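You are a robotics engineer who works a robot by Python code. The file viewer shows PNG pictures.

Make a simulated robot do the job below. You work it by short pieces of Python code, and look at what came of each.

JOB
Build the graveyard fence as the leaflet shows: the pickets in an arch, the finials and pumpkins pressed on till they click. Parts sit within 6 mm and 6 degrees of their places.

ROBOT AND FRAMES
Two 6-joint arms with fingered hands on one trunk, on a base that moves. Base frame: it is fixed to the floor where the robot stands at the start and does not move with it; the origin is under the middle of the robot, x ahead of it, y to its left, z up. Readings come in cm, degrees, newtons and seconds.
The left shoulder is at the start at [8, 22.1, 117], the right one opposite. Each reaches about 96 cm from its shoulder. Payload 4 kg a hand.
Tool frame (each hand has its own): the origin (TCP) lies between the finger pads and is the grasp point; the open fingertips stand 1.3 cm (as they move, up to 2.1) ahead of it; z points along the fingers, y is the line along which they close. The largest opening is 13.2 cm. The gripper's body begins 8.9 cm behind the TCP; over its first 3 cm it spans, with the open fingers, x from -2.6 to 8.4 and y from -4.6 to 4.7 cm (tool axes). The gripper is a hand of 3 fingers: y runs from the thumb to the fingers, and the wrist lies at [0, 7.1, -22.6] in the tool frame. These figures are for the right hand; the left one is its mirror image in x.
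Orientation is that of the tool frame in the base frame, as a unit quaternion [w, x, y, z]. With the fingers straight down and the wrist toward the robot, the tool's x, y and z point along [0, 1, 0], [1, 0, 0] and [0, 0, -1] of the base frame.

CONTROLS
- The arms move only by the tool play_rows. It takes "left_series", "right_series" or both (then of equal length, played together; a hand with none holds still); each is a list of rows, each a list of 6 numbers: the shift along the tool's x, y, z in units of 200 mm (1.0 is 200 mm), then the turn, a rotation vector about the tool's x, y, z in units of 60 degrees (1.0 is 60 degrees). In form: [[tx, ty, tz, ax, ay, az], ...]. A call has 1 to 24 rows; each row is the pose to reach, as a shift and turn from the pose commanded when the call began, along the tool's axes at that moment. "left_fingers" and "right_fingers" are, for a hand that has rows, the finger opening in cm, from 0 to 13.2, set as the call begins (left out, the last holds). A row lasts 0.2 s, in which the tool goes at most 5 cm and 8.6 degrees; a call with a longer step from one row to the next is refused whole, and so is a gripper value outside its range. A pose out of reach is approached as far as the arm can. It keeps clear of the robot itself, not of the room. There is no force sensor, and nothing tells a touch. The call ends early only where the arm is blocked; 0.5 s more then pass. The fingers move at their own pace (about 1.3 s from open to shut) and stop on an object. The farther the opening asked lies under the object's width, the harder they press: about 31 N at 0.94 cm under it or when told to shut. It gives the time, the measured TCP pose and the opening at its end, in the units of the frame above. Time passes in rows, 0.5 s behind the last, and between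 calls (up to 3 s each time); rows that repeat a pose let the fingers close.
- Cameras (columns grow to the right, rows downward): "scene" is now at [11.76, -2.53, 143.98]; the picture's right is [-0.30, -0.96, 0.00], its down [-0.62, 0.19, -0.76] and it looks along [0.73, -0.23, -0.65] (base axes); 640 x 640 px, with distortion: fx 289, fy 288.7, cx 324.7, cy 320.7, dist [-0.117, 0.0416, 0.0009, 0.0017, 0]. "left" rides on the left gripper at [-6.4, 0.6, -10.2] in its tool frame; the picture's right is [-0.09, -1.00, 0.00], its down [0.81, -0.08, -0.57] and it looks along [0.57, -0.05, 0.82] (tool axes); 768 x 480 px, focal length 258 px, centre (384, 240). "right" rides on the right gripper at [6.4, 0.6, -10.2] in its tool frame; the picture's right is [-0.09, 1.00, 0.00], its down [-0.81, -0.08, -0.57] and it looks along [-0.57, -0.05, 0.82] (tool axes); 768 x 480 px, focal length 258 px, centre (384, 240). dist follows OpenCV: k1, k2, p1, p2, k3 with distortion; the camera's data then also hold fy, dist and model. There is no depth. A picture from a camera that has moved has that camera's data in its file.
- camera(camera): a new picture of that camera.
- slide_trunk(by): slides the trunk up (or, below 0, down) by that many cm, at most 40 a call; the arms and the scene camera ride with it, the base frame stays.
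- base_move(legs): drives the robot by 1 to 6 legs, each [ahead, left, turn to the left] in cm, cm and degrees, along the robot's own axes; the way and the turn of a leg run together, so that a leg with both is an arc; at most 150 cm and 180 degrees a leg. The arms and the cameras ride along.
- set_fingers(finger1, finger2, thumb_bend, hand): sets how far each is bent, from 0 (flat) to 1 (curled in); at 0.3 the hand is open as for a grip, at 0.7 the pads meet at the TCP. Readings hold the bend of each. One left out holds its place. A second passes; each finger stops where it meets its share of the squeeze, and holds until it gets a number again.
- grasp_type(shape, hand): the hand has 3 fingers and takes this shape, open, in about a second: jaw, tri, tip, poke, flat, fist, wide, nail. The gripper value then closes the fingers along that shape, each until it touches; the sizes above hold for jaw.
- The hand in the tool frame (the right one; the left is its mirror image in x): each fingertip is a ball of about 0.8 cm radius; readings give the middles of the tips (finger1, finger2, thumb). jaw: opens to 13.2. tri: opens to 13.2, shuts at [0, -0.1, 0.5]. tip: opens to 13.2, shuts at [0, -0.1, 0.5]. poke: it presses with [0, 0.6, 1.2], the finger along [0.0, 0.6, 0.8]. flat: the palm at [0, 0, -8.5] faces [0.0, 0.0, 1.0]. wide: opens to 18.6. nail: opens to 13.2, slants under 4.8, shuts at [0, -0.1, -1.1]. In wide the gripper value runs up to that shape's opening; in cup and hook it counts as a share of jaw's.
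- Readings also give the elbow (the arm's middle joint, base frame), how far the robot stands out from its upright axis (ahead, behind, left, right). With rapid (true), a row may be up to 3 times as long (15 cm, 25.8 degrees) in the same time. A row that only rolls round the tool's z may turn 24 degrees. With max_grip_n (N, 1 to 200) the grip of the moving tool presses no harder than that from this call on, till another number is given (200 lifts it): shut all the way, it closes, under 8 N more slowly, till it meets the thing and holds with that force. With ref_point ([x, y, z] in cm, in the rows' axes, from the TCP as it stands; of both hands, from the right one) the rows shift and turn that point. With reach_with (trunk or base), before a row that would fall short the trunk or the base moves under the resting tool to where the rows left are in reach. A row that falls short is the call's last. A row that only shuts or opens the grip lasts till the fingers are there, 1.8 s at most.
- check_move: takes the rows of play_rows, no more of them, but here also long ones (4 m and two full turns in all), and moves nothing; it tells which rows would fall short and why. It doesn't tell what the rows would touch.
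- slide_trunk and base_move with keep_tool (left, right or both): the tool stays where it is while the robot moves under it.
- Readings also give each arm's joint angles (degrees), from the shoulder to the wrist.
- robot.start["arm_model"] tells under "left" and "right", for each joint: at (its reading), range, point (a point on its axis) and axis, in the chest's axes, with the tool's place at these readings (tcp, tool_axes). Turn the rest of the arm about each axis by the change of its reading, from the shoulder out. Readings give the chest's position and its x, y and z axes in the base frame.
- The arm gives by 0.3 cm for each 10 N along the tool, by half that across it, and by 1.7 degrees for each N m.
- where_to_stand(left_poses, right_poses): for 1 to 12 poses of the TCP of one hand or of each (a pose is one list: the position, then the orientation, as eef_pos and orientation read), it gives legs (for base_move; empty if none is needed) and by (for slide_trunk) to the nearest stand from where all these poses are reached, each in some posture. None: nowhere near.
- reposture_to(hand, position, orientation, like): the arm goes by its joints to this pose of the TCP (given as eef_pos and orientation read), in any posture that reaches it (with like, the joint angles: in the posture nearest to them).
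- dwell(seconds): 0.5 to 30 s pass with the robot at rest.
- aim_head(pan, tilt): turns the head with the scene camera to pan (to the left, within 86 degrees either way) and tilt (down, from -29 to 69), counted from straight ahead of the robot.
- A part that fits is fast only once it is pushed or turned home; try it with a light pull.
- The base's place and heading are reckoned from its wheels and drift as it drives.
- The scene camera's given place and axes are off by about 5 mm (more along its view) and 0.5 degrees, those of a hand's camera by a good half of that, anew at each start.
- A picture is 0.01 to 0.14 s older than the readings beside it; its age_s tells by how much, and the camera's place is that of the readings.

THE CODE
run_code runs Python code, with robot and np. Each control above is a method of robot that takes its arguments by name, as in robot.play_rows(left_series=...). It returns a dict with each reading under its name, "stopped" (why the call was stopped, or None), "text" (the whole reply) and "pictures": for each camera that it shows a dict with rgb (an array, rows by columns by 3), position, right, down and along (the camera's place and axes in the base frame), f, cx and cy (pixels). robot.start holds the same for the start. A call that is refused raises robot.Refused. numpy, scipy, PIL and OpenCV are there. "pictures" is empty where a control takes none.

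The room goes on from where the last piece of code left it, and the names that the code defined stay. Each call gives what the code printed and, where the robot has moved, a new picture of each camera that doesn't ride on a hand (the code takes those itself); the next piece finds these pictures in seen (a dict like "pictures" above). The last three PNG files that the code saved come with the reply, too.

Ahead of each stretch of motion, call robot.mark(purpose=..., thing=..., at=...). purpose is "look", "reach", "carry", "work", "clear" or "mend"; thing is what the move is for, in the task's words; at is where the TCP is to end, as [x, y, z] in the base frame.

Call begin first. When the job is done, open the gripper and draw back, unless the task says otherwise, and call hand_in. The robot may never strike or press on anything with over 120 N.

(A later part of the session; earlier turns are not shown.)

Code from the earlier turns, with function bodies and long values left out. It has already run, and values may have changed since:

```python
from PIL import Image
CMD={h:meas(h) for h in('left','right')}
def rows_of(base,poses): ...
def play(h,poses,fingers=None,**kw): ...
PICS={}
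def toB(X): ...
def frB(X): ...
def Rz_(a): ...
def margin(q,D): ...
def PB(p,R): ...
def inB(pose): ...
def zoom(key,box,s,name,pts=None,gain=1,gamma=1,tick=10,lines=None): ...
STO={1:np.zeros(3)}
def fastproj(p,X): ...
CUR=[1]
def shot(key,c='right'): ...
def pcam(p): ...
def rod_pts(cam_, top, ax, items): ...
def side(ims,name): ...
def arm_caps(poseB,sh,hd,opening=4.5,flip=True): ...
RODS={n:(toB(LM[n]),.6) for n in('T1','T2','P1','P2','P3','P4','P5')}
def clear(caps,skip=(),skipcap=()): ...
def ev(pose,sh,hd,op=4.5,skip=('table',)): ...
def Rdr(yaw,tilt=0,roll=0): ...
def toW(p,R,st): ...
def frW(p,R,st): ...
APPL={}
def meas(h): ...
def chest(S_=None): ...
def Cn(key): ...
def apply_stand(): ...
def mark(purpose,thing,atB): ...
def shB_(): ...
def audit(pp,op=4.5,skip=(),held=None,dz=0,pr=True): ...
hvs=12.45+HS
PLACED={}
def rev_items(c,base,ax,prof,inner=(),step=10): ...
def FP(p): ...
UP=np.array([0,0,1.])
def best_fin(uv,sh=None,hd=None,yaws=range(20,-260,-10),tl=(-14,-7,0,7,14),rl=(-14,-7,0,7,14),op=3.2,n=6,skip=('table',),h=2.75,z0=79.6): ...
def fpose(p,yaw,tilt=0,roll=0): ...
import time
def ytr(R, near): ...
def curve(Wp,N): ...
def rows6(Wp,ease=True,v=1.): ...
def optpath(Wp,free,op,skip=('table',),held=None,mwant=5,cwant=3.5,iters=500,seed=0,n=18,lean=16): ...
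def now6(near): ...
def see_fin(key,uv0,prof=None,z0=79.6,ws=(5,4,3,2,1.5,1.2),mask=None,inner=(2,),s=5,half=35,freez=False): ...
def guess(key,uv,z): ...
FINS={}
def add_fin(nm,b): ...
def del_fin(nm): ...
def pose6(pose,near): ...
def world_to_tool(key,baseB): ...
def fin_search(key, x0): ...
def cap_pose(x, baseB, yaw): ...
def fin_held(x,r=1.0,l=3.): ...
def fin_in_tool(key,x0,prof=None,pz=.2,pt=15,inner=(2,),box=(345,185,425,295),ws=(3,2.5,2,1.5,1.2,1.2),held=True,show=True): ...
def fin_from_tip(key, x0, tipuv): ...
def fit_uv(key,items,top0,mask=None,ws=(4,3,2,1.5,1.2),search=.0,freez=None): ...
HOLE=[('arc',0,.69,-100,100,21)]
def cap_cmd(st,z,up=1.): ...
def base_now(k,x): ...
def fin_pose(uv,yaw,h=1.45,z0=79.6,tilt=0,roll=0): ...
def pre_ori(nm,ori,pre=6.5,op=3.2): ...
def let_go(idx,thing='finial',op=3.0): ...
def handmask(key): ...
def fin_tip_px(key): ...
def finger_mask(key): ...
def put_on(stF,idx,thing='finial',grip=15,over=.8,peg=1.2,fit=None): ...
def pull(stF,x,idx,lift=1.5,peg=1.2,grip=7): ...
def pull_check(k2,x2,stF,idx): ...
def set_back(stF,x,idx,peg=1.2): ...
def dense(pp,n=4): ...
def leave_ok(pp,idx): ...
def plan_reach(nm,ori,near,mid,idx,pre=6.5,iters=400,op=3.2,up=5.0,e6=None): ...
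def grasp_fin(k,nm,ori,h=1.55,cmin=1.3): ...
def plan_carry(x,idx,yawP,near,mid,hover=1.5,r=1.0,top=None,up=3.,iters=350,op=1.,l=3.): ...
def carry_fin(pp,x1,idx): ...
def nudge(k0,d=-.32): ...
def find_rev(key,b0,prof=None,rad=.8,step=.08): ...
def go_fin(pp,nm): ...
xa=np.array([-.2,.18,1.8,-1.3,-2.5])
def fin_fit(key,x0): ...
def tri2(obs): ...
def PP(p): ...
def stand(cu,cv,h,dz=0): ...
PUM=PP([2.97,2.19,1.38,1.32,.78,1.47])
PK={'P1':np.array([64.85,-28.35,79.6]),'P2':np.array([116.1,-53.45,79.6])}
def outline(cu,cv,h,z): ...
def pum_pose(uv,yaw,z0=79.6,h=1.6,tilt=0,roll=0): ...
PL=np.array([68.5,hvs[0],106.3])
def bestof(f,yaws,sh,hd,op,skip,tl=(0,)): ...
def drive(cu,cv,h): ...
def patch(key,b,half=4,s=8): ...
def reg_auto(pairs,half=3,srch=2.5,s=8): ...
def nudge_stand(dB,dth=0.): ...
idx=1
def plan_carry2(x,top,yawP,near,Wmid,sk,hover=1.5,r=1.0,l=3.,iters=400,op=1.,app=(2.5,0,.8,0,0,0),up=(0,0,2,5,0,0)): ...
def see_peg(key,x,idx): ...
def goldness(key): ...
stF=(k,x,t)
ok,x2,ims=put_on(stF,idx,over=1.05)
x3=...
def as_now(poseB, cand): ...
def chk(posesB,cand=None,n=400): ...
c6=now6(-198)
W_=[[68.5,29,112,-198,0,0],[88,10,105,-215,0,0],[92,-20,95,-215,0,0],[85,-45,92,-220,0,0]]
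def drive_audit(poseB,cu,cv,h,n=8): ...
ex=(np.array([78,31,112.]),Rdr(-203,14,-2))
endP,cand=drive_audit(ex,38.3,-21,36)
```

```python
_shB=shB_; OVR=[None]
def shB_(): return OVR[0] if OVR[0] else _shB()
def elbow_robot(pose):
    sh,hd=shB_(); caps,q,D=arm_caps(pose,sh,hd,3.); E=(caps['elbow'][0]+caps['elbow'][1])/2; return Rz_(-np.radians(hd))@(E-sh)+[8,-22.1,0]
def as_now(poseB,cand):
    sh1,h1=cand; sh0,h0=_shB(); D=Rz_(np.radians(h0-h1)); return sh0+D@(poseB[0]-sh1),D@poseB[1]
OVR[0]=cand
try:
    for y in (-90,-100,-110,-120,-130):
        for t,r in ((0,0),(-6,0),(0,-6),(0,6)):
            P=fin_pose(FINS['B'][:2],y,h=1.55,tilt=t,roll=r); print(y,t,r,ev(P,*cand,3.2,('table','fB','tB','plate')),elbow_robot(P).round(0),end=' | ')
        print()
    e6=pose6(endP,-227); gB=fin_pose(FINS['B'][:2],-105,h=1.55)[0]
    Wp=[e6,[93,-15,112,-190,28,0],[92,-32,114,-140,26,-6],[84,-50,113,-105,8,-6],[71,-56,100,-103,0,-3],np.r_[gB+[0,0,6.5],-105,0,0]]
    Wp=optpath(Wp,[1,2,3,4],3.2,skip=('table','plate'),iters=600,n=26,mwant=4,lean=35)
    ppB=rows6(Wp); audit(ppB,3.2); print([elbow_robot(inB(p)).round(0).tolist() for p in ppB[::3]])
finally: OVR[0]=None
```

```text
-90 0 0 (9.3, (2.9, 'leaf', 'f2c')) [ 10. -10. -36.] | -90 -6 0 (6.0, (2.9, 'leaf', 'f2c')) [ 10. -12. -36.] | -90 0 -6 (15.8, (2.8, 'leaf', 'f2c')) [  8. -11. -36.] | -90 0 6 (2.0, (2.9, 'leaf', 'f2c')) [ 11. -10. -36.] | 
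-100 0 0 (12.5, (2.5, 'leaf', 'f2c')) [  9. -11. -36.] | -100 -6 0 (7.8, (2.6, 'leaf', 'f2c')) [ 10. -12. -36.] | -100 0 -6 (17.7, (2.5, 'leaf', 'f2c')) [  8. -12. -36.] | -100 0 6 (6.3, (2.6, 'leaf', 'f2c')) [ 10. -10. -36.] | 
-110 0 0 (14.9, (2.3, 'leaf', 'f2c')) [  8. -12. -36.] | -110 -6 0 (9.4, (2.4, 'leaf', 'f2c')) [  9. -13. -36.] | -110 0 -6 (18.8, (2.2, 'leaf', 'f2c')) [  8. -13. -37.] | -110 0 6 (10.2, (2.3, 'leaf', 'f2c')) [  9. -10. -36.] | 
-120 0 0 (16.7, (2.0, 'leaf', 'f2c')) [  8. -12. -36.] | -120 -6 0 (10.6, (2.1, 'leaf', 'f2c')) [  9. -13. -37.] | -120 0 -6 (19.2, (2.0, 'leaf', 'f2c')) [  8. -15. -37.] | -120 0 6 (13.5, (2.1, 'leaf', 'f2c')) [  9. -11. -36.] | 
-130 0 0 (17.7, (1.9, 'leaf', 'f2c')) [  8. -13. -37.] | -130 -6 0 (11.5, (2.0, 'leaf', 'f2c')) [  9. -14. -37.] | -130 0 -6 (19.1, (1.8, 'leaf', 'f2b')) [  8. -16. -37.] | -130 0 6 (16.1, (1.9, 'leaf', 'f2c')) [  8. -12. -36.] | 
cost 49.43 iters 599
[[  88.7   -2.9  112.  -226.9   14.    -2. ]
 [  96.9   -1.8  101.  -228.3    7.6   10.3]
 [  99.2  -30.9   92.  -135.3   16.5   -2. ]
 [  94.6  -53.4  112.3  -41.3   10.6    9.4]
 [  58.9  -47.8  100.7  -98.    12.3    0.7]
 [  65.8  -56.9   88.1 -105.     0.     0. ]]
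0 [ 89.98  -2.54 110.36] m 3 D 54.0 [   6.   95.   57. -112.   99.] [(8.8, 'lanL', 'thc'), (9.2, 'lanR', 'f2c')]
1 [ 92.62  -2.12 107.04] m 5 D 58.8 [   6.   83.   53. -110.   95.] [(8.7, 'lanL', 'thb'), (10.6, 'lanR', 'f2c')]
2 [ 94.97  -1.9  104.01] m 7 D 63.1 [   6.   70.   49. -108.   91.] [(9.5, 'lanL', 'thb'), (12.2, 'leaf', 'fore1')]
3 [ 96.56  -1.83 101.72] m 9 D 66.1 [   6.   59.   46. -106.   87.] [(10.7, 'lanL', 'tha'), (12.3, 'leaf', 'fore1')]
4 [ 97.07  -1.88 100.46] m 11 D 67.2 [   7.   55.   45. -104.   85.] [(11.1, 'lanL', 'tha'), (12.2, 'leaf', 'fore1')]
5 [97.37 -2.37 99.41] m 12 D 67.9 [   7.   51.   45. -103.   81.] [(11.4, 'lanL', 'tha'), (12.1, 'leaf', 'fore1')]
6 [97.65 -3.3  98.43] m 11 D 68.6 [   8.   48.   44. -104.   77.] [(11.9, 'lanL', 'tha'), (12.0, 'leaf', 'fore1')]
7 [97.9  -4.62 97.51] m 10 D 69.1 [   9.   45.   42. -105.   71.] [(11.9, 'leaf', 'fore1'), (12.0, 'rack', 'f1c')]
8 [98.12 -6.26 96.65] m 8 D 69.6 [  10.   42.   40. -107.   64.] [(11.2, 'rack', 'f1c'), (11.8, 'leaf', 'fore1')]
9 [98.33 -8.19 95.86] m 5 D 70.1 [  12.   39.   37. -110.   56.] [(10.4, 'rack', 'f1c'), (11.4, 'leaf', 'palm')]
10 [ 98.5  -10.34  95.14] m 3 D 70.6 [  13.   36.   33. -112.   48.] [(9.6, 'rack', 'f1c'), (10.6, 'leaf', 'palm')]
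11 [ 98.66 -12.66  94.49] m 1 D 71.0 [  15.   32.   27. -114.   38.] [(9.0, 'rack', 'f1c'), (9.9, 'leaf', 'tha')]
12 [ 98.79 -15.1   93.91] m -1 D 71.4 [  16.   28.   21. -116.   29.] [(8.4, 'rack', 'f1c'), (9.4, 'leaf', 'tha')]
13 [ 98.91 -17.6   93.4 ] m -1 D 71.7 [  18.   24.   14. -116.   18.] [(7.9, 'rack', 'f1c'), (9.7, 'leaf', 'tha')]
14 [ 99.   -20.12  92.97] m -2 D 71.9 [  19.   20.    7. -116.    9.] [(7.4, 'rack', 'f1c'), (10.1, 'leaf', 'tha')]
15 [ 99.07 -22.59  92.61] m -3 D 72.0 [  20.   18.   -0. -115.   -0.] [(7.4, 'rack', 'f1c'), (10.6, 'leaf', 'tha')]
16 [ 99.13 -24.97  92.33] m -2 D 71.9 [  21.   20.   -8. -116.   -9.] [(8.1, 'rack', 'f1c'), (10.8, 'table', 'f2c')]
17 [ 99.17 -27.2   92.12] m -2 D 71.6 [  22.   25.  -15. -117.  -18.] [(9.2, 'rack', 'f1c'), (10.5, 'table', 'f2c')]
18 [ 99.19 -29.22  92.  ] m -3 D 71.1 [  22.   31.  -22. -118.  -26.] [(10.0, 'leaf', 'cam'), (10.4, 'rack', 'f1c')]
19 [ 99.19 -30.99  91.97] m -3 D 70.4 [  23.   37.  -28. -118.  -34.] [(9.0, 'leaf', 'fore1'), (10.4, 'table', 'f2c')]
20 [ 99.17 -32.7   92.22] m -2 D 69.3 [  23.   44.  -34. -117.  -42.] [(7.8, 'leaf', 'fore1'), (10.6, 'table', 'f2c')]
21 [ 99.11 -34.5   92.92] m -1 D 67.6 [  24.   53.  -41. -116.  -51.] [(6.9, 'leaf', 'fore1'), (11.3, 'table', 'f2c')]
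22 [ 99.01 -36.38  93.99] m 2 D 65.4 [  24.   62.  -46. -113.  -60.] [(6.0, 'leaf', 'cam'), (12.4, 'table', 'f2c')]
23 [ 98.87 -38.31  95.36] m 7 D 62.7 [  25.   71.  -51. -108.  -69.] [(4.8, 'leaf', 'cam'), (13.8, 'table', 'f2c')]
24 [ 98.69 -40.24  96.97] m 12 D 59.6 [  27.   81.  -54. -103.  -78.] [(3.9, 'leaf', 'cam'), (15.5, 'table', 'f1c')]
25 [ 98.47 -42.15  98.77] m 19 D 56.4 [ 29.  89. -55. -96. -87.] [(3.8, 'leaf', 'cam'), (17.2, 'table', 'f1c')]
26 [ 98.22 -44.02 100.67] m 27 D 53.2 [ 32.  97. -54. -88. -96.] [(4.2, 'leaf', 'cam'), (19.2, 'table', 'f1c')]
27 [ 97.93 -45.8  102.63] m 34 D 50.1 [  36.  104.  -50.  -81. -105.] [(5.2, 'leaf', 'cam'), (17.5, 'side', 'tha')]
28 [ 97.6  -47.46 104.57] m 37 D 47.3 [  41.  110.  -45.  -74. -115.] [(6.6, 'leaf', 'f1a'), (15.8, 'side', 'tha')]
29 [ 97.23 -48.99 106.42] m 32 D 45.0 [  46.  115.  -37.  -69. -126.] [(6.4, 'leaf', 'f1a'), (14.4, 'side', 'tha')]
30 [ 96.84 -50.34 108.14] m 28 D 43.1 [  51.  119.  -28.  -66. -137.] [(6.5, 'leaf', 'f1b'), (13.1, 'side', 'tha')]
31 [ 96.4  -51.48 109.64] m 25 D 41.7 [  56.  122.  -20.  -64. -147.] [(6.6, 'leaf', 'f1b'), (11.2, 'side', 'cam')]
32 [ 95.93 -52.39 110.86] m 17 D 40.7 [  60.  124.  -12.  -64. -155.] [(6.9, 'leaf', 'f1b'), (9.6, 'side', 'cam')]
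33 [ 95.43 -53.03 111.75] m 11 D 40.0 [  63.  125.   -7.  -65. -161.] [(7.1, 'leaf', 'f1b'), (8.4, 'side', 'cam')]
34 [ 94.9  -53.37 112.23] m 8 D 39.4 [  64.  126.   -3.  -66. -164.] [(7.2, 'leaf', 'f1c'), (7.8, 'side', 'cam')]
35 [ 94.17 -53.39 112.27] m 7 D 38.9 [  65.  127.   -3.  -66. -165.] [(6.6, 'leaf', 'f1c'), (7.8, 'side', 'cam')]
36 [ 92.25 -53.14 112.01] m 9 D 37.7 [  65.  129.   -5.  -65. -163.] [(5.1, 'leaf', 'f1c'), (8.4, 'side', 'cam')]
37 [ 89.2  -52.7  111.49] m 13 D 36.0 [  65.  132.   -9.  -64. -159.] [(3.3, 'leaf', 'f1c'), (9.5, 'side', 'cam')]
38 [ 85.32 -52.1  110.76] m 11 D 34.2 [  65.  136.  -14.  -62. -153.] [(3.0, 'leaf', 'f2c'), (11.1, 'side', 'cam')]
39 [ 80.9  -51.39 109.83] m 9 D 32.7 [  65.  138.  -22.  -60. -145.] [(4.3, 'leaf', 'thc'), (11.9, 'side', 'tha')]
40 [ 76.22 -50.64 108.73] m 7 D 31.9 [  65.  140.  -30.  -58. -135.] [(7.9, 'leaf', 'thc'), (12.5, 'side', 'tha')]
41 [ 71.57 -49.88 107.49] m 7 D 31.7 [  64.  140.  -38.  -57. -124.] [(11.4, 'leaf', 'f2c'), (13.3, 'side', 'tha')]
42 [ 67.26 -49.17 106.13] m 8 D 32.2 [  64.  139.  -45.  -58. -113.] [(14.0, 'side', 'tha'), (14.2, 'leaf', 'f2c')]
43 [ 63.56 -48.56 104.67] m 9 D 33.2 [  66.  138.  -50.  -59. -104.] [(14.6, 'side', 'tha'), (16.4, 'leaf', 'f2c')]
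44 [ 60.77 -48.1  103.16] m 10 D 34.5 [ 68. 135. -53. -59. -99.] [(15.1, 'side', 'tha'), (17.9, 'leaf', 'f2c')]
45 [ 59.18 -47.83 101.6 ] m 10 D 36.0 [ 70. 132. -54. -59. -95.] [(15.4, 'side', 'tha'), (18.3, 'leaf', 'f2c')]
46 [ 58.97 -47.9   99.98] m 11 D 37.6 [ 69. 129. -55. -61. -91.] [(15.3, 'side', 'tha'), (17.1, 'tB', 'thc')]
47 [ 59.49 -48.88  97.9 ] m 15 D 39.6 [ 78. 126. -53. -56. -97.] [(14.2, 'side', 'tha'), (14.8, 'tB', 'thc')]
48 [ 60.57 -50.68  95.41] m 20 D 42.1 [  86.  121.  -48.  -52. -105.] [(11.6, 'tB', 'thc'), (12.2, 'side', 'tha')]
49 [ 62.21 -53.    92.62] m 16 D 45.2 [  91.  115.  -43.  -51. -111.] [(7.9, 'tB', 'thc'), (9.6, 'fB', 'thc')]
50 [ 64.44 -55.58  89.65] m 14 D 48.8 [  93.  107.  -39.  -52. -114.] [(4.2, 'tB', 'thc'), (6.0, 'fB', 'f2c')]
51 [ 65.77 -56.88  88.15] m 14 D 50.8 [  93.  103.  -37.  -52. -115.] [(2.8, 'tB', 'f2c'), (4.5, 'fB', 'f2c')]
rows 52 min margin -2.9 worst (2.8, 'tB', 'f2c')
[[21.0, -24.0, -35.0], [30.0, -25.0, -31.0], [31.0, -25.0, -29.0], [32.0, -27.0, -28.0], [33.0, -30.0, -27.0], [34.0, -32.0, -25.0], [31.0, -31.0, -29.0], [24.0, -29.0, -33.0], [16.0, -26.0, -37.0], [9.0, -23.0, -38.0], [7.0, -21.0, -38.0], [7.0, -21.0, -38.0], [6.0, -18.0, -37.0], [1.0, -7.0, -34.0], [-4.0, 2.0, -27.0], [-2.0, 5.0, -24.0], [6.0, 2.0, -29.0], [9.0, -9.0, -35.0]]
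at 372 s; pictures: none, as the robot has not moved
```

```python
def optpath(Wp,free,op,skip=('table',),held=None,mwant=5,cwant=3.5,iters=500,seed=0,n=18,lean=16):
    Wp=np.array(Wp,float); sh,hd=shB_(); rng=np.random.default_rng(seed); t0=time.time(); Dr=Rz_(-np.radians(hd))
    def cost(Wp):
        f,T=curve(Wp,0); c=T*.25
        for q in f(np.linspace(0,T,n+2)[1:-1]):
            R=Rdr(*q[3:]); caps,qq,D=arm_caps((q[:3],R),sh,hd,op); E=Dr@((caps['elbow'][0]+caps['elbow'][1])/2-sh)+[8,-22.1,0]
            for k,(a,b,r) in (held or {}).items(): caps[k]=(q[:3]+R@a,q[:3]+R@b,r)
            c+=.15*max(0,mwant-margin(qq,D))**2+.5*max(0,cwant-clear(caps,skip)[0][0])**2+.05*max(0,np.hypot(q[4],q[5])-lean)**2
            c+=.1*max(0,min(E[1]+19,10-E[0]))**2
        dd=np.diff(Wp,axis=0); c+=.06*np.linalg.norm(dd[:,:3],axis=1).sum()+.01*np.linalg.norm(dd[:,3:],axis=1).sum()
        return c
    b=cost(Wp); sg=np.array([1.5,1.5,1.5,6,2.5,2.5])
    for it in range(iters):
        W2=Wp.copy(); i=rng.choice(free); W2[i]+=rng.normal(size=6)*sg*(rng.random(6)<.5)*(1 if it<iters*.6 else .4); c=cost(W2)
        if c<b: b,Wp=c,W2
        if time.time()-t0>40: break
    print('cost %.2f'%b,'iters',it); print(Wp.round(1)); return Wp
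ex=(np.array([47,32,106.]),Rdr(-198,3,0))
endP,cand=drive_audit(ex,28,0,18)
OVR[0]=cand
try:
    print(cand)
    for y in (-60,-75,-90,-105):
        P=fin_pose(FINS['B'][:2],y,h=1.55); print('B',y,ev(P,*cand,3.2,('table','fB','tB','plate')),elbow_robot(P).round(0))
    print('idx4',[(y,ev(cap_pose(xa,PLACED[4]+[0,0,1.5],y),*cand,3.,('F4',))) for y in (-15,0,15)])
    print('P1',[(y,ev(pum_pose(PK['P1'],y),*cand,6.,('table','plate','P1')),elbow_robot(pum_pose(PK['P1'],y)).round(0)) for y in (-50,-70,-90,-110)])
    print('L',[(y,ev(pum_pose(PL,y,z0=107.8),*cand,6.,('postL',))) for y in (0,15,30)])
    e6=pose6(endP,-240); gB=fin_pose(FINS['B'][:2],-80,h=1.55)[0]
    Wp=[e6,[57,3,97,-205,10,0],[60,-20,91,-160,14,0],[63,-42,91,-115,6,0],np.r_[gB+[0,0,6.5],-82,0,0]]
    Wp=optpath(Wp,[1,2,3],3.2,skip=('plate',),iters=600,n=24,mwant=4,lean=25)
    ppB=rows6(Wp); audit(ppB,3.2); print([elbow_robot(inB(p)).round(0).tolist() for p in ppB[::2]])
finally: OVR[0]=None
```

```text
0.00 [39.3 -6. ] front 68.2 [ 47.  32. 106.] m 30 [(6.5, 't5', 'fore1'), (7.1, 't6', 'elbow')] left [-17.  45. 102.]
0.12 [37.7 -5.7] front 66.7 [ 49.  31. 106.] m 30 [(7.6, 't5', 'fore1'), (8.2, 't6', 'fore1')] left [-13.  50. 102.]
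0.25 [36.1 -5.3] front 65.1 [ 51.  31. 106.] m 30 [(8.5, 't5', 'fore1'), (9.0, 't6', 'fore1')] left [-10.  55. 102.]
0.38 [34.5 -4.8] front 63.5 [ 52.  30. 106.] m 30 [(9.3, 't5', 'fore1'), (10.0, 't1', 'f1a')] left [ -5.  60. 102.]
0.50 [33.1 -4.1] front 62.1 [ 54.  29. 106.] m 30 [(8.3, 'f2', 'f1a'), (8.7, 't2', 'f1a')] left [ -1.  64. 102.]
0.62 [31.7 -3.2] front 60.7 [ 55.  27. 106.] m 30 [(6.7, 'f2', 'f1a'), (7.1, 't2', 'f1a')] left [  4.  67. 102.]
0.75 [30.4 -2.3] front 59.2 [ 57.  26. 106.] m 30 [(5.5, 'f2', 'f1a'), (5.8, 't2', 'f1a')] left [  9.  71. 102.]
0.88 [29.1 -1.2] front 57.5 [ 58.  25. 106.] m 30 [(4.9, 'f2', 'f1b'), (5.0, 'f3', 'f1a')] left [ 15.  73. 102.]
1.00 [28. -0.] front 55.7 [ 59.  23. 106.] m 30 [(3.5, 'f3', 'f1a'), (4.2, 't3', 'f1a')] left [ 21.  75. 102.]
(array([ 42.14, -18.67, 158.01]), np.float64(18.0))
B -60 (-3.2, (2.8, 'leaf', 'thc')) [ 10. -30. -37.]
B -75 (27.3, (3.4, 'leaf', 'f2c')) [ 10. -30. -37.]
B -90 (24.8, (2.9, 'leaf', 'f2c')) [ 11. -31. -36.]
B -105 (21.1, (2.4, 'leaf', 'f2c')) [ 12. -32. -36.]
idx4 [(-15, (6.7, (3.3, 't3', 'f2c'))), (0, (13.8, (3.6, 't5', 'f1c'))), (15, (19.8, (3.0, 't5', 'f1c')))]
P1 [(-50, (43.3, (3.2, 'leaf', 'thc')), array([ -1., -16., -36.])), (-70, (45.7, (4.3, 'leaf', 'thc')), array([ -0., -18., -37.])), (-90, (46.6, (4.6, 'leaf', 'f2c')), array([  1., -19., -37.])), (-110, (33.9, (3.4, 'leaf', 'f2c')), array([  3., -20., -37.]))]
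L [(0, (26.9, (4.9, 't1', 'f1c'))), (15, (34.2, (4.0, 't1', 'f1c'))), (30, (29.6, (3.0, 't1', 'f1c')))]
cost 12.11 iters 599
[[  59.2   23.1  106.  -239.9    3.    -0. ]
 [  53.6   -2.8   92.  -188.4   -3.6  -11. ]
 [  56.8  -17.9   84.7 -158.4   -1.9  -10.8]
 [  63.6  -37.6   91.1 -118.7    4.5   -5.6]
 [  65.9  -56.9   88.1  -82.     0.     0. ]]
0 [ 58.29  21.28 104.94] m 29 D 49.5 [-41. 106.  37. -86. 119.] [(4.1, 'f3', 'f1a'), (4.7, 'F3', 'f1a')]
1 [ 56.82  17.57 102.84] m 28 D 47.9 [-40. 109.  37. -87. 110.] [(5.1, 'f3', 'cam'), (5.2, 't3', 'cam')]
2 [ 55.67  13.84 100.78] m 26 D 46.7 [-39. 111.  38. -89. 100.] [(6.0, 'f3', 'cam'), (6.4, 't3', 'cam')]
3 [54.81 10.09 98.75] m 25 D 46.1 [-37. 113.  38. -90.  88.] [(7.3, 'f5', 'f1a'), (7.7, 'rail2', 'f1b')]
4 [54.2   6.33 96.75] m 22 D 45.9 [-32. 113.  38. -93.  75.] [(7.9, 'f5', 'f1a'), (7.9, 'rail2', 'f1a')]
5 [53.83  2.56 94.77] m 18 D 46.3 [-26. 112.  37. -97.  61.] [(7.8, 'rail2', 'f1a'), (8.0, 'f6', 'f1a')]
6 [53.66 -1.23 92.82] m 13 D 47.2 [ -19.  110.   34. -102.   46.] [(7.8, 't7', 'wrist'), (7.9, 'rail2', 'f1a')]
7 [53.76 -5.04 90.77] m 8 D 48.6 [ -10.  107.   27. -107.   29.] [(6.4, 'postR', 'wrist'), (7.9, 't7', 'wrist')]
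8 [54.38 -8.88 88.34] m 5 D 50.9 [   0.  102.   18. -110.   11.] [(5.0, 'postR', 'wrist'), (7.3, 'rail1', 'f2b')]
9 [ 55.34 -12.74  86.13] m 4 D 53.4 [  10.   97.    7. -111.   -7.] [(3.5, 'postR', 'wrist'), (5.1, 'table', 'f2c')]
10 [ 56.41 -16.57  84.84] m 4 D 55.2 [  18.   92.   -4. -111.  -23.] [(3.8, 'table', 'f2c'), (3.9, 'postR', 'wrist')]
11 [ 57.49 -20.35  84.99] m 5 D 55.8 [  24.   91.  -14. -110.  -37.] [(3.9, 'table', 'f2c'), (5.5, 'postR', 'wrist')]
12 [ 58.86 -24.07  86.2 ] m 5 D 55.6 [  29.   91.  -22. -110.  -49.] [(3.7, 'P1', 'f2c'), (5.1, 'table', 'f2c')]
13 [ 60.38 -27.76  87.93] m 7 D 55.2 [  32.   92.  -31. -108.  -60.] [(3.6, 'P1', 'f2c'), (6.8, 'table', 'f2c')]
14 [ 61.85 -31.46  89.65] m 10 D 54.6 [  35.   94.  -37. -105.  -71.] [(5.3, 'P1', 'f2c'), (8.5, 'table', 'f2c')]
15 [ 63.06 -35.21  90.85] m 17 D 54.2 [ 39.  95. -42. -98. -80.] [(7.0, 'P1', 'f1c'), (9.1, 'leaf', 'f2b')]
16 [ 63.85 -39.04  91.09] m 26 D 54.4 [ 44.  94. -45. -89. -89.] [(8.8, 'leaf', 'f2c'), (8.9, 'P1', 'f1c')]
17 [ 64.51 -42.93  90.94] m 36 D 55.0 [ 50.  93. -45. -79. -98.] [(8.2, 'leaf', 'f2c'), (9.8, 'table', 'f2c')]
18 [ 65.09 -46.87  90.56] m 46 D 55.9 [  56.   91.  -43.  -69. -107.] [(7.7, 'leaf', 'f2c'), (8.2, 'tB', 'thc')]
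19 [ 65.55 -50.85  89.88] m 44 D 57.4 [  63.   87.  -38.  -58. -118.] [(4.9, 'tB', 'thc'), (6.5, 'fB', 'thc')]
20 [ 65.84 -54.87  88.83] m 38 D 59.7 [  69.   81.  -30.  -49. -132.] [(3.0, 'tB', 'thc'), (5.1, 'fB', 'thc')]
21 [ 65.9  -56.9   88.15] m 33 D 61.1 [  72.   76.  -25.  -45. -139.] [(2.8, 'tB', 'f2c'), (4.5, 'fB', 'f2c')]
rows 22 min margin 3.8 worst (2.8, 'tB', 'f2c')
[[12.0, -19.0, -37.0], [6.0, -24.0, -38.0], [-0.0, -27.0, -36.0], [-5.0, -26.0, -35.0], [-5.0, -22.0, -35.0], [-1.0, -19.0, -36.0], [2.0, -19.0, -37.0], [4.0, -20.0, -37.0], [6.0, -20.0, -38.0], [8.0, -21.0, -38.0], [9.0, -26.0, -37.0]]
at 372 s; pictures: none, as the robot has not moved
```

```python
print({k:(np.round(v[0],1).tolist(),v[1]) for k,v in RODS.items()})
I=let_go(1); I.save('a.png')
print(now6(-198))
```

```text
{'lanL': ([82.9, 5.7, 105.0], 0.4), 'lanR': ([82.9, -10.4, 105.0], 0.4), 'postL': ([68.6, 35.0, 106.3], 0.8), 'postR': ([68.5, -10.0, 106.3], 0.8), 'F4': ([68.5, 12.4, 111.6], 0.6), 'F3': ([68.5, 18.0, 109.1], 0.6), 'F5': ([68.5, 7.0, 109.1], 0.6), 'F2': ([68.5, 23.4, 106.6], 0.6), 'F6': ([68.5, 1.4, 106.6], 0.6), 'F1': ([68.5, 29.0, 104.1], 0.6), 'F7': ([68.5, -4.1, 104.1], 0.6), 'f7': ([68.5, -4.1, 105.8], 1.15), 't7': ([68.5, -4.1, 107.9], 0.45), 'f6': ([68.5, 1.4, 108.4], 1.15), 't6': ([68.5, 1.4, 110.4], 0.45), 'f5': ([68.5, 7.0, 110.8], 1.15), 't5': ([68.5, 7.0, 113.0], 0.45), 'f2': ([68.5, 23.4, 108.4], 1.15), 't2': ([68.5, 23.4, 110.4], 0.45), 'f3': ([68.5, 18.0, 110.8], 1.15), 't3': ([68.5, 18.0, 113.0], 0.45), 'fB': ([65.9, -56.6, 82.5], 1.15), 'tB': ([65.9, -56.6, 84.6], 0.45), 'ear': ([82.3, 27.1, 80.2], 1.15), 'chim': ([82.8, 19.8, 88.0], 3.4), 'ring': ([93.6, 44.0, 82.0], 8.0), 'dome': ([74.0, 52.5, 89.0], 7.0), 'P1': ([64.8, -28.4, 82.8], 2.2), 'P2': ([116.1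, -53.4, 82.8], 2.2), 'f1': ([68.5, 29.0, 105.8], 1.15), 't1': ([68.5, 29.0, 108.0], 0.45)}
right t 372.9 at [ 72.15  16.09 104.7 ] dev [-0.1  -0.29  0.22] rot dev [0.15 0.02 0.09] open 3.02 chest z 157.99
r161 at [ 68.41  28.72 102.96] sd [0.01 0.02 0.04] med 0.13
[  68.15   29.03  104.48 -198.06   -2.97   -3.49]
at 373 s; pictures: scene, a.png
```

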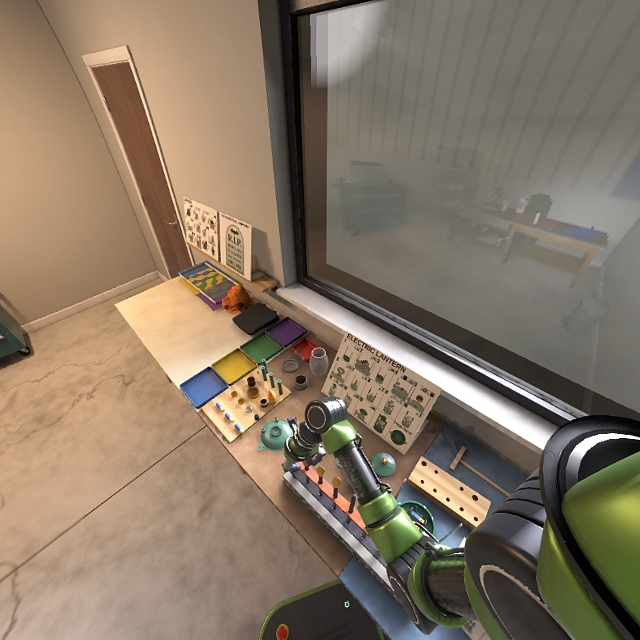

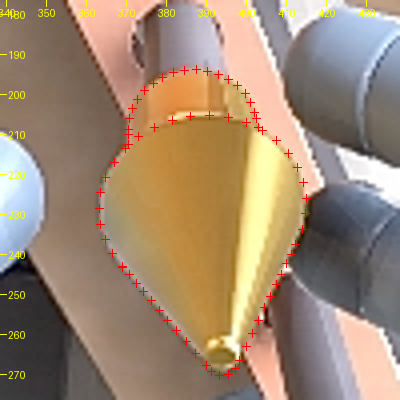

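```python
c6=now6(-198)
Wp=[c6+[0,0,5,0,0,0],c6+[-4.5,0.3,6.2,0,1,1],[56,31,109,-198,2,0],[47,32,106,-198,3,0]]
ppx=[PB(c6[:3]+[0,0,1.7],Rdr(*c6[3:])),PB(c6[:3]+[0,0,5],Rdr(*c6[3:]))]+rows6(Wp)
print(audit(ppx,3.0,skip=('table','plate','F1','f1','t1')))
print(leave_ok(ppx,1))
print(robot.check_move(right_series=rows_of(CMD['right'],ppx))['text'][:400])
ex=(np.array([47,32,106.]),Rdr(-198,3,0))
drive_audit(ex,28,0,18)
```

```text
0 [ 68.15  29.03 106.18] m 12 D 47.8 [ -13.  109.   38. -103.  101.] [(2.0, 'f2', 'f2b'), (2.6, 'F2', 'f2c')]
1 [ 68.15  29.03 109.48] m 8 D 45.9 [ -13.  113.   39. -107.  105.] [(2.1, 'f2', 'f2c'), (2.7, 't2', 'f2c')]
2 [ 66.36  29.1  110.19] m 8 D 45.3 [ -16.  114.   39. -107.  108.] [(2.2, 'f2', 'f2c'), (2.3, 't2', 'f2c')]
3 [ 62.8   29.44 110.65] m 10 D 45.0 [ -20.  115.   39. -105.  112.] [(3.4, 't2', 'f2b'), (4.0, 'f2', 'f2c')]
4 [ 59.26  30.27 109.94] m 14 D 46.1 [ -24.  113.   40. -101.  116.] [(4.8, 't5', 'fore1'), (6.0, 't2', 'f2b')]
5 [ 55.73  31.04 108.93] m 18 D 47.4 [-29. 110.  40. -97. 118.] [(5.1, 't5', 'fore1'), (6.3, 'f5', 'fore1')]
6 [ 52.23  31.52 107.89] m 23 D 48.4 [-33. 108.  39. -92. 120.] [(5.6, 't5', 'fore1'), (6.7, 'f5', 'fore1')]
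7 [ 48.74  31.88 106.67] m 27 D 49.7 [-38. 105.  38. -88. 122.] [(6.2, 't5', 'fore1'), (7.1, 'f5', 'fore1')]
8 [ 47.  32. 106.] m 30 D 50.4 [-41. 104.  37. -85. 123.] [(6.5, 't5', 'fore1'), (7.1, 't6', 'elbow')]
rows 9 min margin 7.9 worst (2.0, 'f2', 'f2b')
(np.float64(7.876688637711922), (2.0, 'f2', 'f2b'))
leaving [0.5, 1.0, 1.0, 1.3, 1.2, 1.0, 1.0, 1.1, 1.2, 1.5, 2.1, 2.8, 3.4, 4.1, 4.6, 5.1]
True
every row is in reach
right fingertips at the last pose, as now bent (base frame): [[53.0, 23.4, 105.5], [51.8, 21.3, 105.5], [48.2, 24.4, 105.9]]
0.00 [39.3 -6. ] front 68.2 [ 47.  32. 106.] m 30 [(6.5, 't5', 'fore1'), (7.1, 't6', 'elbow')] left [-17.  45. 102.]
0.12 [37.7 -5.8] front 66.7 [ 49.  31. 106.] m 30 [(7.6, 't5', 'fore1'), (8.2, 't6', 'fore1')] left [-13.  50. 102.]
0.25 [36.1 -5.3] front 65.1 [ 51.  31. 106.] m 30 [(8.5, 't5', 'fore1'), (9.0, 't6', 'fore1')] left [-10.  55. 102.]
0.38 [34.5 -4.8] front 63.5 [ 52.  30. 106.] m 30 [(9.3, 't5', 'fore1'), (10.0, 't1', 'f1a')] left [ -5.  60. 102.]
0.50 [33.1 -4.1] front 62.1 [ 54.  29. 106.] m 30 [(8.3, 'f2', 'f1a'), (8.7, 't2', 'f1a')] left [ -1.  64. 102.]
0.62 [31.7 -3.2] front 60.7 [ 55.  27. 106.] m 30 [(6.7, 'f2', 'f1a'), (7.1, 't2', 'f1a')] left [  4.  67. 102.]
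0.75 [30.4 -2.3] front 59.2 [ 57.  26. 106.] m 30 [(5.5, 'f2', 'f1a'), (5.8, 't2', 'f1a')] left [  9.  71. 102.]
0.88 [29.1 -1.2] front 57.5 [ 58.  25. 106.] m 30 [(4.9, 'f2', 'f1b'), (5.0, 'f3', 'f1a')] left [ 15.  73. 102.]
1.00 [28.  0.] front 55.7 [ 59.  23. 106.] m 30 [(3.5, 'f3', 'f1a'), (4.2, 't3', 'f1a')] left [ 21.  75. 102.]
at 373 s; pictures: scene
```

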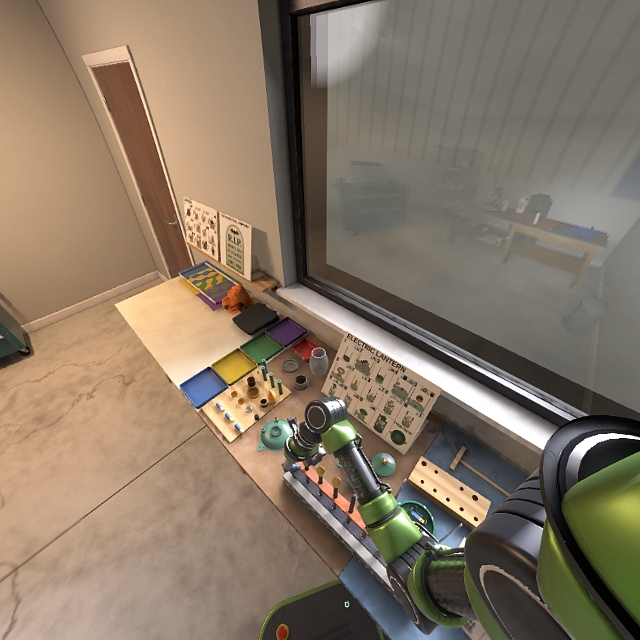

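```python
Wp=[c6+[0,0,5,0,0,0],c6+[-4.5,0.3,6.2,0,1,1],[55,31,109,-198,2,0],[44.5,32,106,-198,3,0]]
ppx=[PB(c6[:3]+[0,0,1.7],Rdr(*c6[3:])),PB(c6[:3]+[0,0,5],Rdr(*c6[3:]))]+rows6(Wp)
m,w=audit(ppx,3.0,skip=('table','plate','F1','f1','t1'),pr=False)
t=robot.check_move(right_series=rows_of(CMD['right'],ppx))['text']; print(t[:100]); assert 'every row is in reach' in t and w[0]>1.8
mark('clear','finial',[44.5,32,106]); play('right',ppx)
shot('s162','scene'); shot('r162')
drive_audit(inB(meas('right')),28,0,18)
Image.fromarray(PICS['r162']['rgb']).save('a.png')
```

```text
rows 9 min margin 7.9 worst (2.0, 'f2', 'f2b')
every row is in reach
right fingertips at the last pose, as now bent (base frame): [[50.5, 23.8, 105
right t 375.3 at [ 49.52  23.39 106.07] dev [ 0.02 -0.14  0.07] rot dev [-0.14 -0.3  -0.04] open 3.02 chest z 157.95
0.00 [39.2 -5.9] front 68.1 [ 45.  32. 106.] m 31 [(7.2, 't5', 'fore1'), (7.2, 't6', 'elbow')] left [-17.  45. 102.]
0.12 [37.6 -5.6] front 66.6 [ 46.  31. 106.] m 31 [(8.3, 't5', 'fore1'), (8.6, 't6', 'elbow')] left [-13.  50. 102.]
0.25 [36.1 -5.2] front 65.1 [ 48.  31. 106.] m 31 [(9.4, 't5', 'fore1'), (9.7, 't6', 'fore1')] left [-10.  55. 102.]
0.38 [34.5 -4.7] front 63.5 [ 50.  30. 106.] m 31 [(10.2, 't5', 'fore1'), (10.7, 't6', 'fore1')] left [ -5.  60. 102.]
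0.50 [33.1 -4. ] front 62.1 [ 52.  29. 106.] m 31 [(10.7, 'f2', 'f1a'), (10.9, 't5', 'fore1')] left [ -1.  64. 102.]
0.62 [31.7 -3.2] front 60.7 [ 53.  28. 106.] m 31 [(9.1, 'f2', 'f1a'), (9.5, 't2', 'f1a')] left [  4.  67. 102.]
0.75 [30.4 -2.2] front 59.2 [ 55.  27. 106.] m 31 [(7.7, 'f2', 'f1a'), (8.1, 't2', 'f1a')] left [  9.  71. 102.]
0.88 [29.1 -1.2] front 57.5 [ 56.  26. 106.] m 31 [(6.7, 'f2', 'f1a'), (7.0, 't2', 'f1a')] left [ 15.  73. 102.]
1.00 [28.  0.] front 55.7 [ 57.  25. 106.] m 31 [(5.9, 'f3', 'f1a'), (6.2, 'f2', 'f1b')] left [ 21.  75. 102.]
at 375 s; pictures: scene, a.png
```

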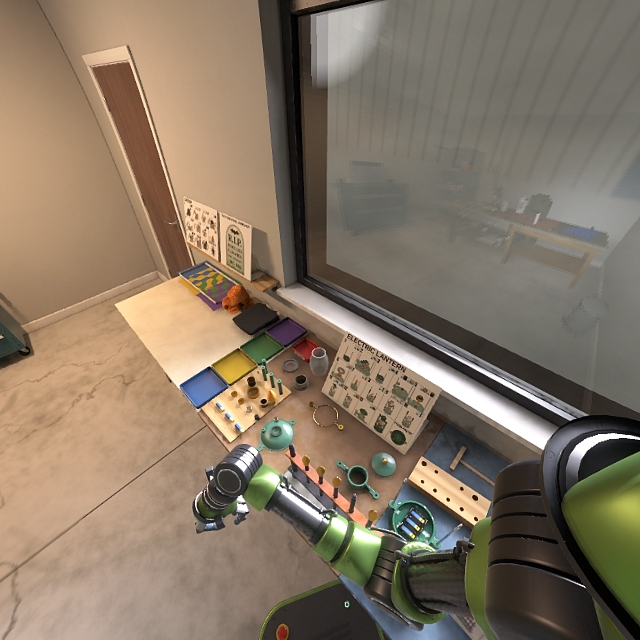

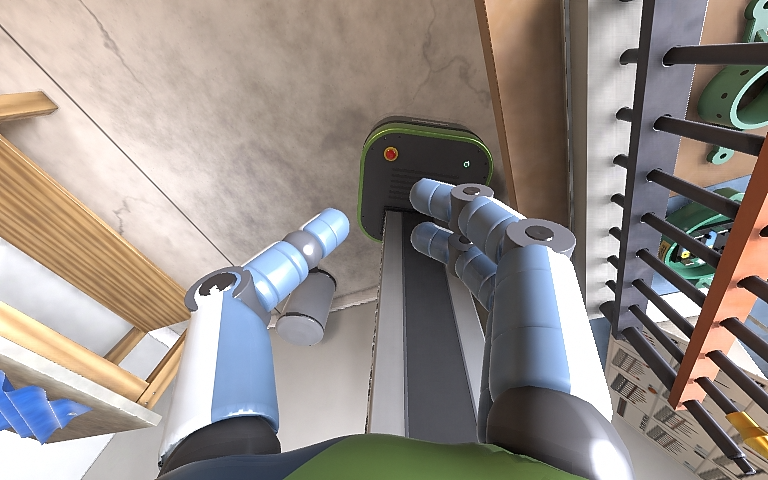

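```python
mark('reach','finial',FINS['B']+[0,0,2])
drive(28,0,18)
shot('s163','scene'); shot('r163')
obs=reg_auto([('s163','s162',(101.5,3,83.6)),('s163','s162',(95,-2,83.6)),('s163','s162',(108,-4.5,81)),('s163','s162',(74,52.5,82)),('s163','s162',(93.6,44,80))])
Image.fromarray(PICS['r163']['rgb']).save('b.png')
```

```text
leg [-5.144409579643088, 11.910331463125011, -41.9047622096336]
base_move stopped None t 377.8 base [26.75, -5.54, 8.3] chest [26.92, -5.4, 157.84] [[0.9897, 0.1435, -0.0011], [-0.1435, 0.9897, -0.0012], [0.0009, 0.0014, 1.0]] right [ 60.95  13.31 106.2 ] dev [-0.23 -0.03  0.3 ] [-0.2  -0.21  0.16]
centre [ 27.45  -0.5  157.84] shoulder [ 41.77 -19.04 157.86] heading 18.54998115852196
(array([ 42.25, -19.15, 157.86]), np.float64(17.375676656818317)) [ 57.59  23.99 106.2 ] [ 57.81  24.06 105.9 ]
s163 [101.5   3.   83.6] shift [ 0.38 -1.5 ] ncc 0.98
s163 [95.  -2.  83.6] shift [ 0.25 -1.38] ncc 0.99
s163 [108.   -4.5  81. ] shift [ 0.5  -1.62] ncc 0.91
s163 [74.  52.5 82. ] shift [ 1.25 -1.  ] ncc 0.94
s163 [93.6 44.  80. ] shift [ 1.12 -1.5 ] ncc 0.88
at 378 s; pictures: scene, a.png, b.png
```

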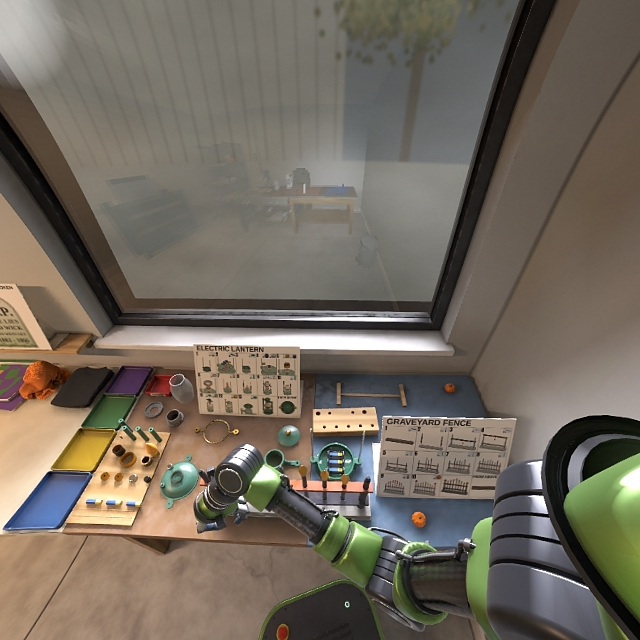

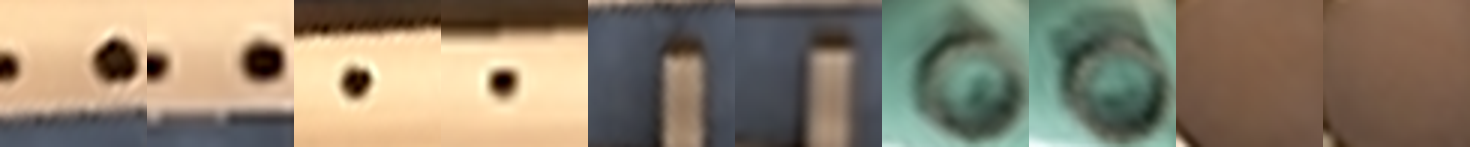

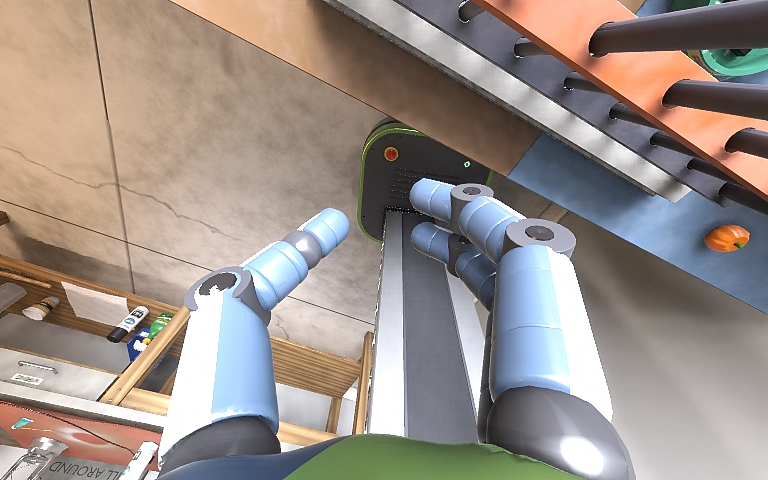

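```python
from scipy.optimize import least_squares
Lb=np.array([(101.5,3,83.6),(95,-2,83.6),(108,-4.5,81),(74,52.5,82)]); sh_=np.array([(.38,-1.5),(.25,-1.38),(.5,-1.62),(1.25,-1.)])
def rigid_stand(Lb,sh_):
    a0=APPL[CUR[0]].copy(); raw=[frW(frB(b+np.r_[s,0]),np.eye(3),a0)[0] for b,s in zip(Lb,sh_)]
    r=least_squares(lambda st:np.concatenate([(toW(p,np.eye(3),st)[0]-frB(b))[:2] for p,b in zip(raw,Lb)]),a0); print(r.x,r.fun.round(2)); return r.x
STO[CUR[0]]=rigid_stand(Lb,sh_); apply_stand()
print('P1 scene',guess('s163',(419,519.5),81.1),'P2 scene',guess('s163',(449.5,387.5),81.1),'P1 hand',guess('r163',(727,238),81.1))
c=pcam(Cn('r163')); pts=[fastproj(c,rod_pts(c,frB([68.5,hvs[i],99.53]),UP,HOLE)[0]) for i in range(1,8)]
I=zoom('r163',(520,0,768,260),4,None,pts=np.vstack(pts),gamma=.8); I.save('a.png')
print(now6(-240), inB(meas('right'))[0])
```

```text
[ 0.53  0.33 -0.23] [-0.06 -0.   -0.11  0.02  0.18 -0.06 -0.    0.04]
stand 4 [ 0.53  0.33 -0.23] centre [ 27.91  -0.05 157.84] shoulder [ 42.16 -18.64 157.86] heading 18.3
P1 scene [ 64.14 -28.54  81.1 ] P2 scene [115.64 -53.07  81.1 ] P1 hand [ 64.21 -29.01  81.1 ]
[  57.     24.82  105.9  -239.59    3.02   -0.01] [ 56.78  24.75 106.2 ]
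at 378 s; pictures: a.png
```

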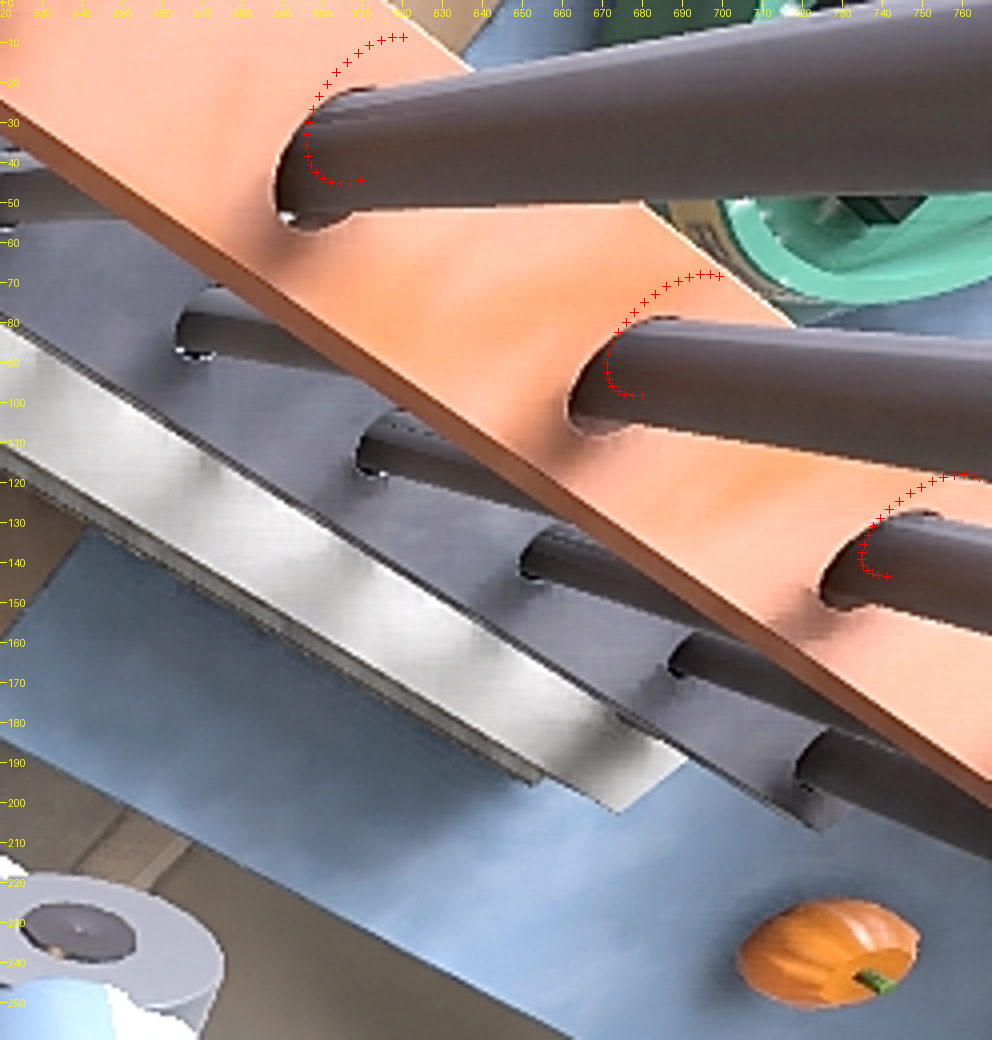

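```python
ds=[]
for i in (4,5,6):
    h,u=fit_uv('r163',HOLE,[68.5-.6,hvs[i],99.53],search=.5); ds.append(h[:2]-[68.5,hvs[i]])
print(np.array(ds))
b,I=see_fin('r163',find_rev('r163',[64.2,-29.,79.6],PUM),prof=PUM,inner=(6,),half=35,s=8); I.save('a.png')
```

```text
r163 [67.98 12.45] sd [0.01 0.01] med 0.17
r163 [67.96  6.97] sd [0.01 0.02] med 0.18
r163 [67.36  2.09] sd [0.02 0.11] med 0.10
[[-0.52  0.  ]
 [-0.54  0.02]
 [-1.14  0.64]]
r163 at [ 64.12 -28.9   79.6 ] sd [0.02 0.03] med 0.22
at 378 s; pictures: a.png
```

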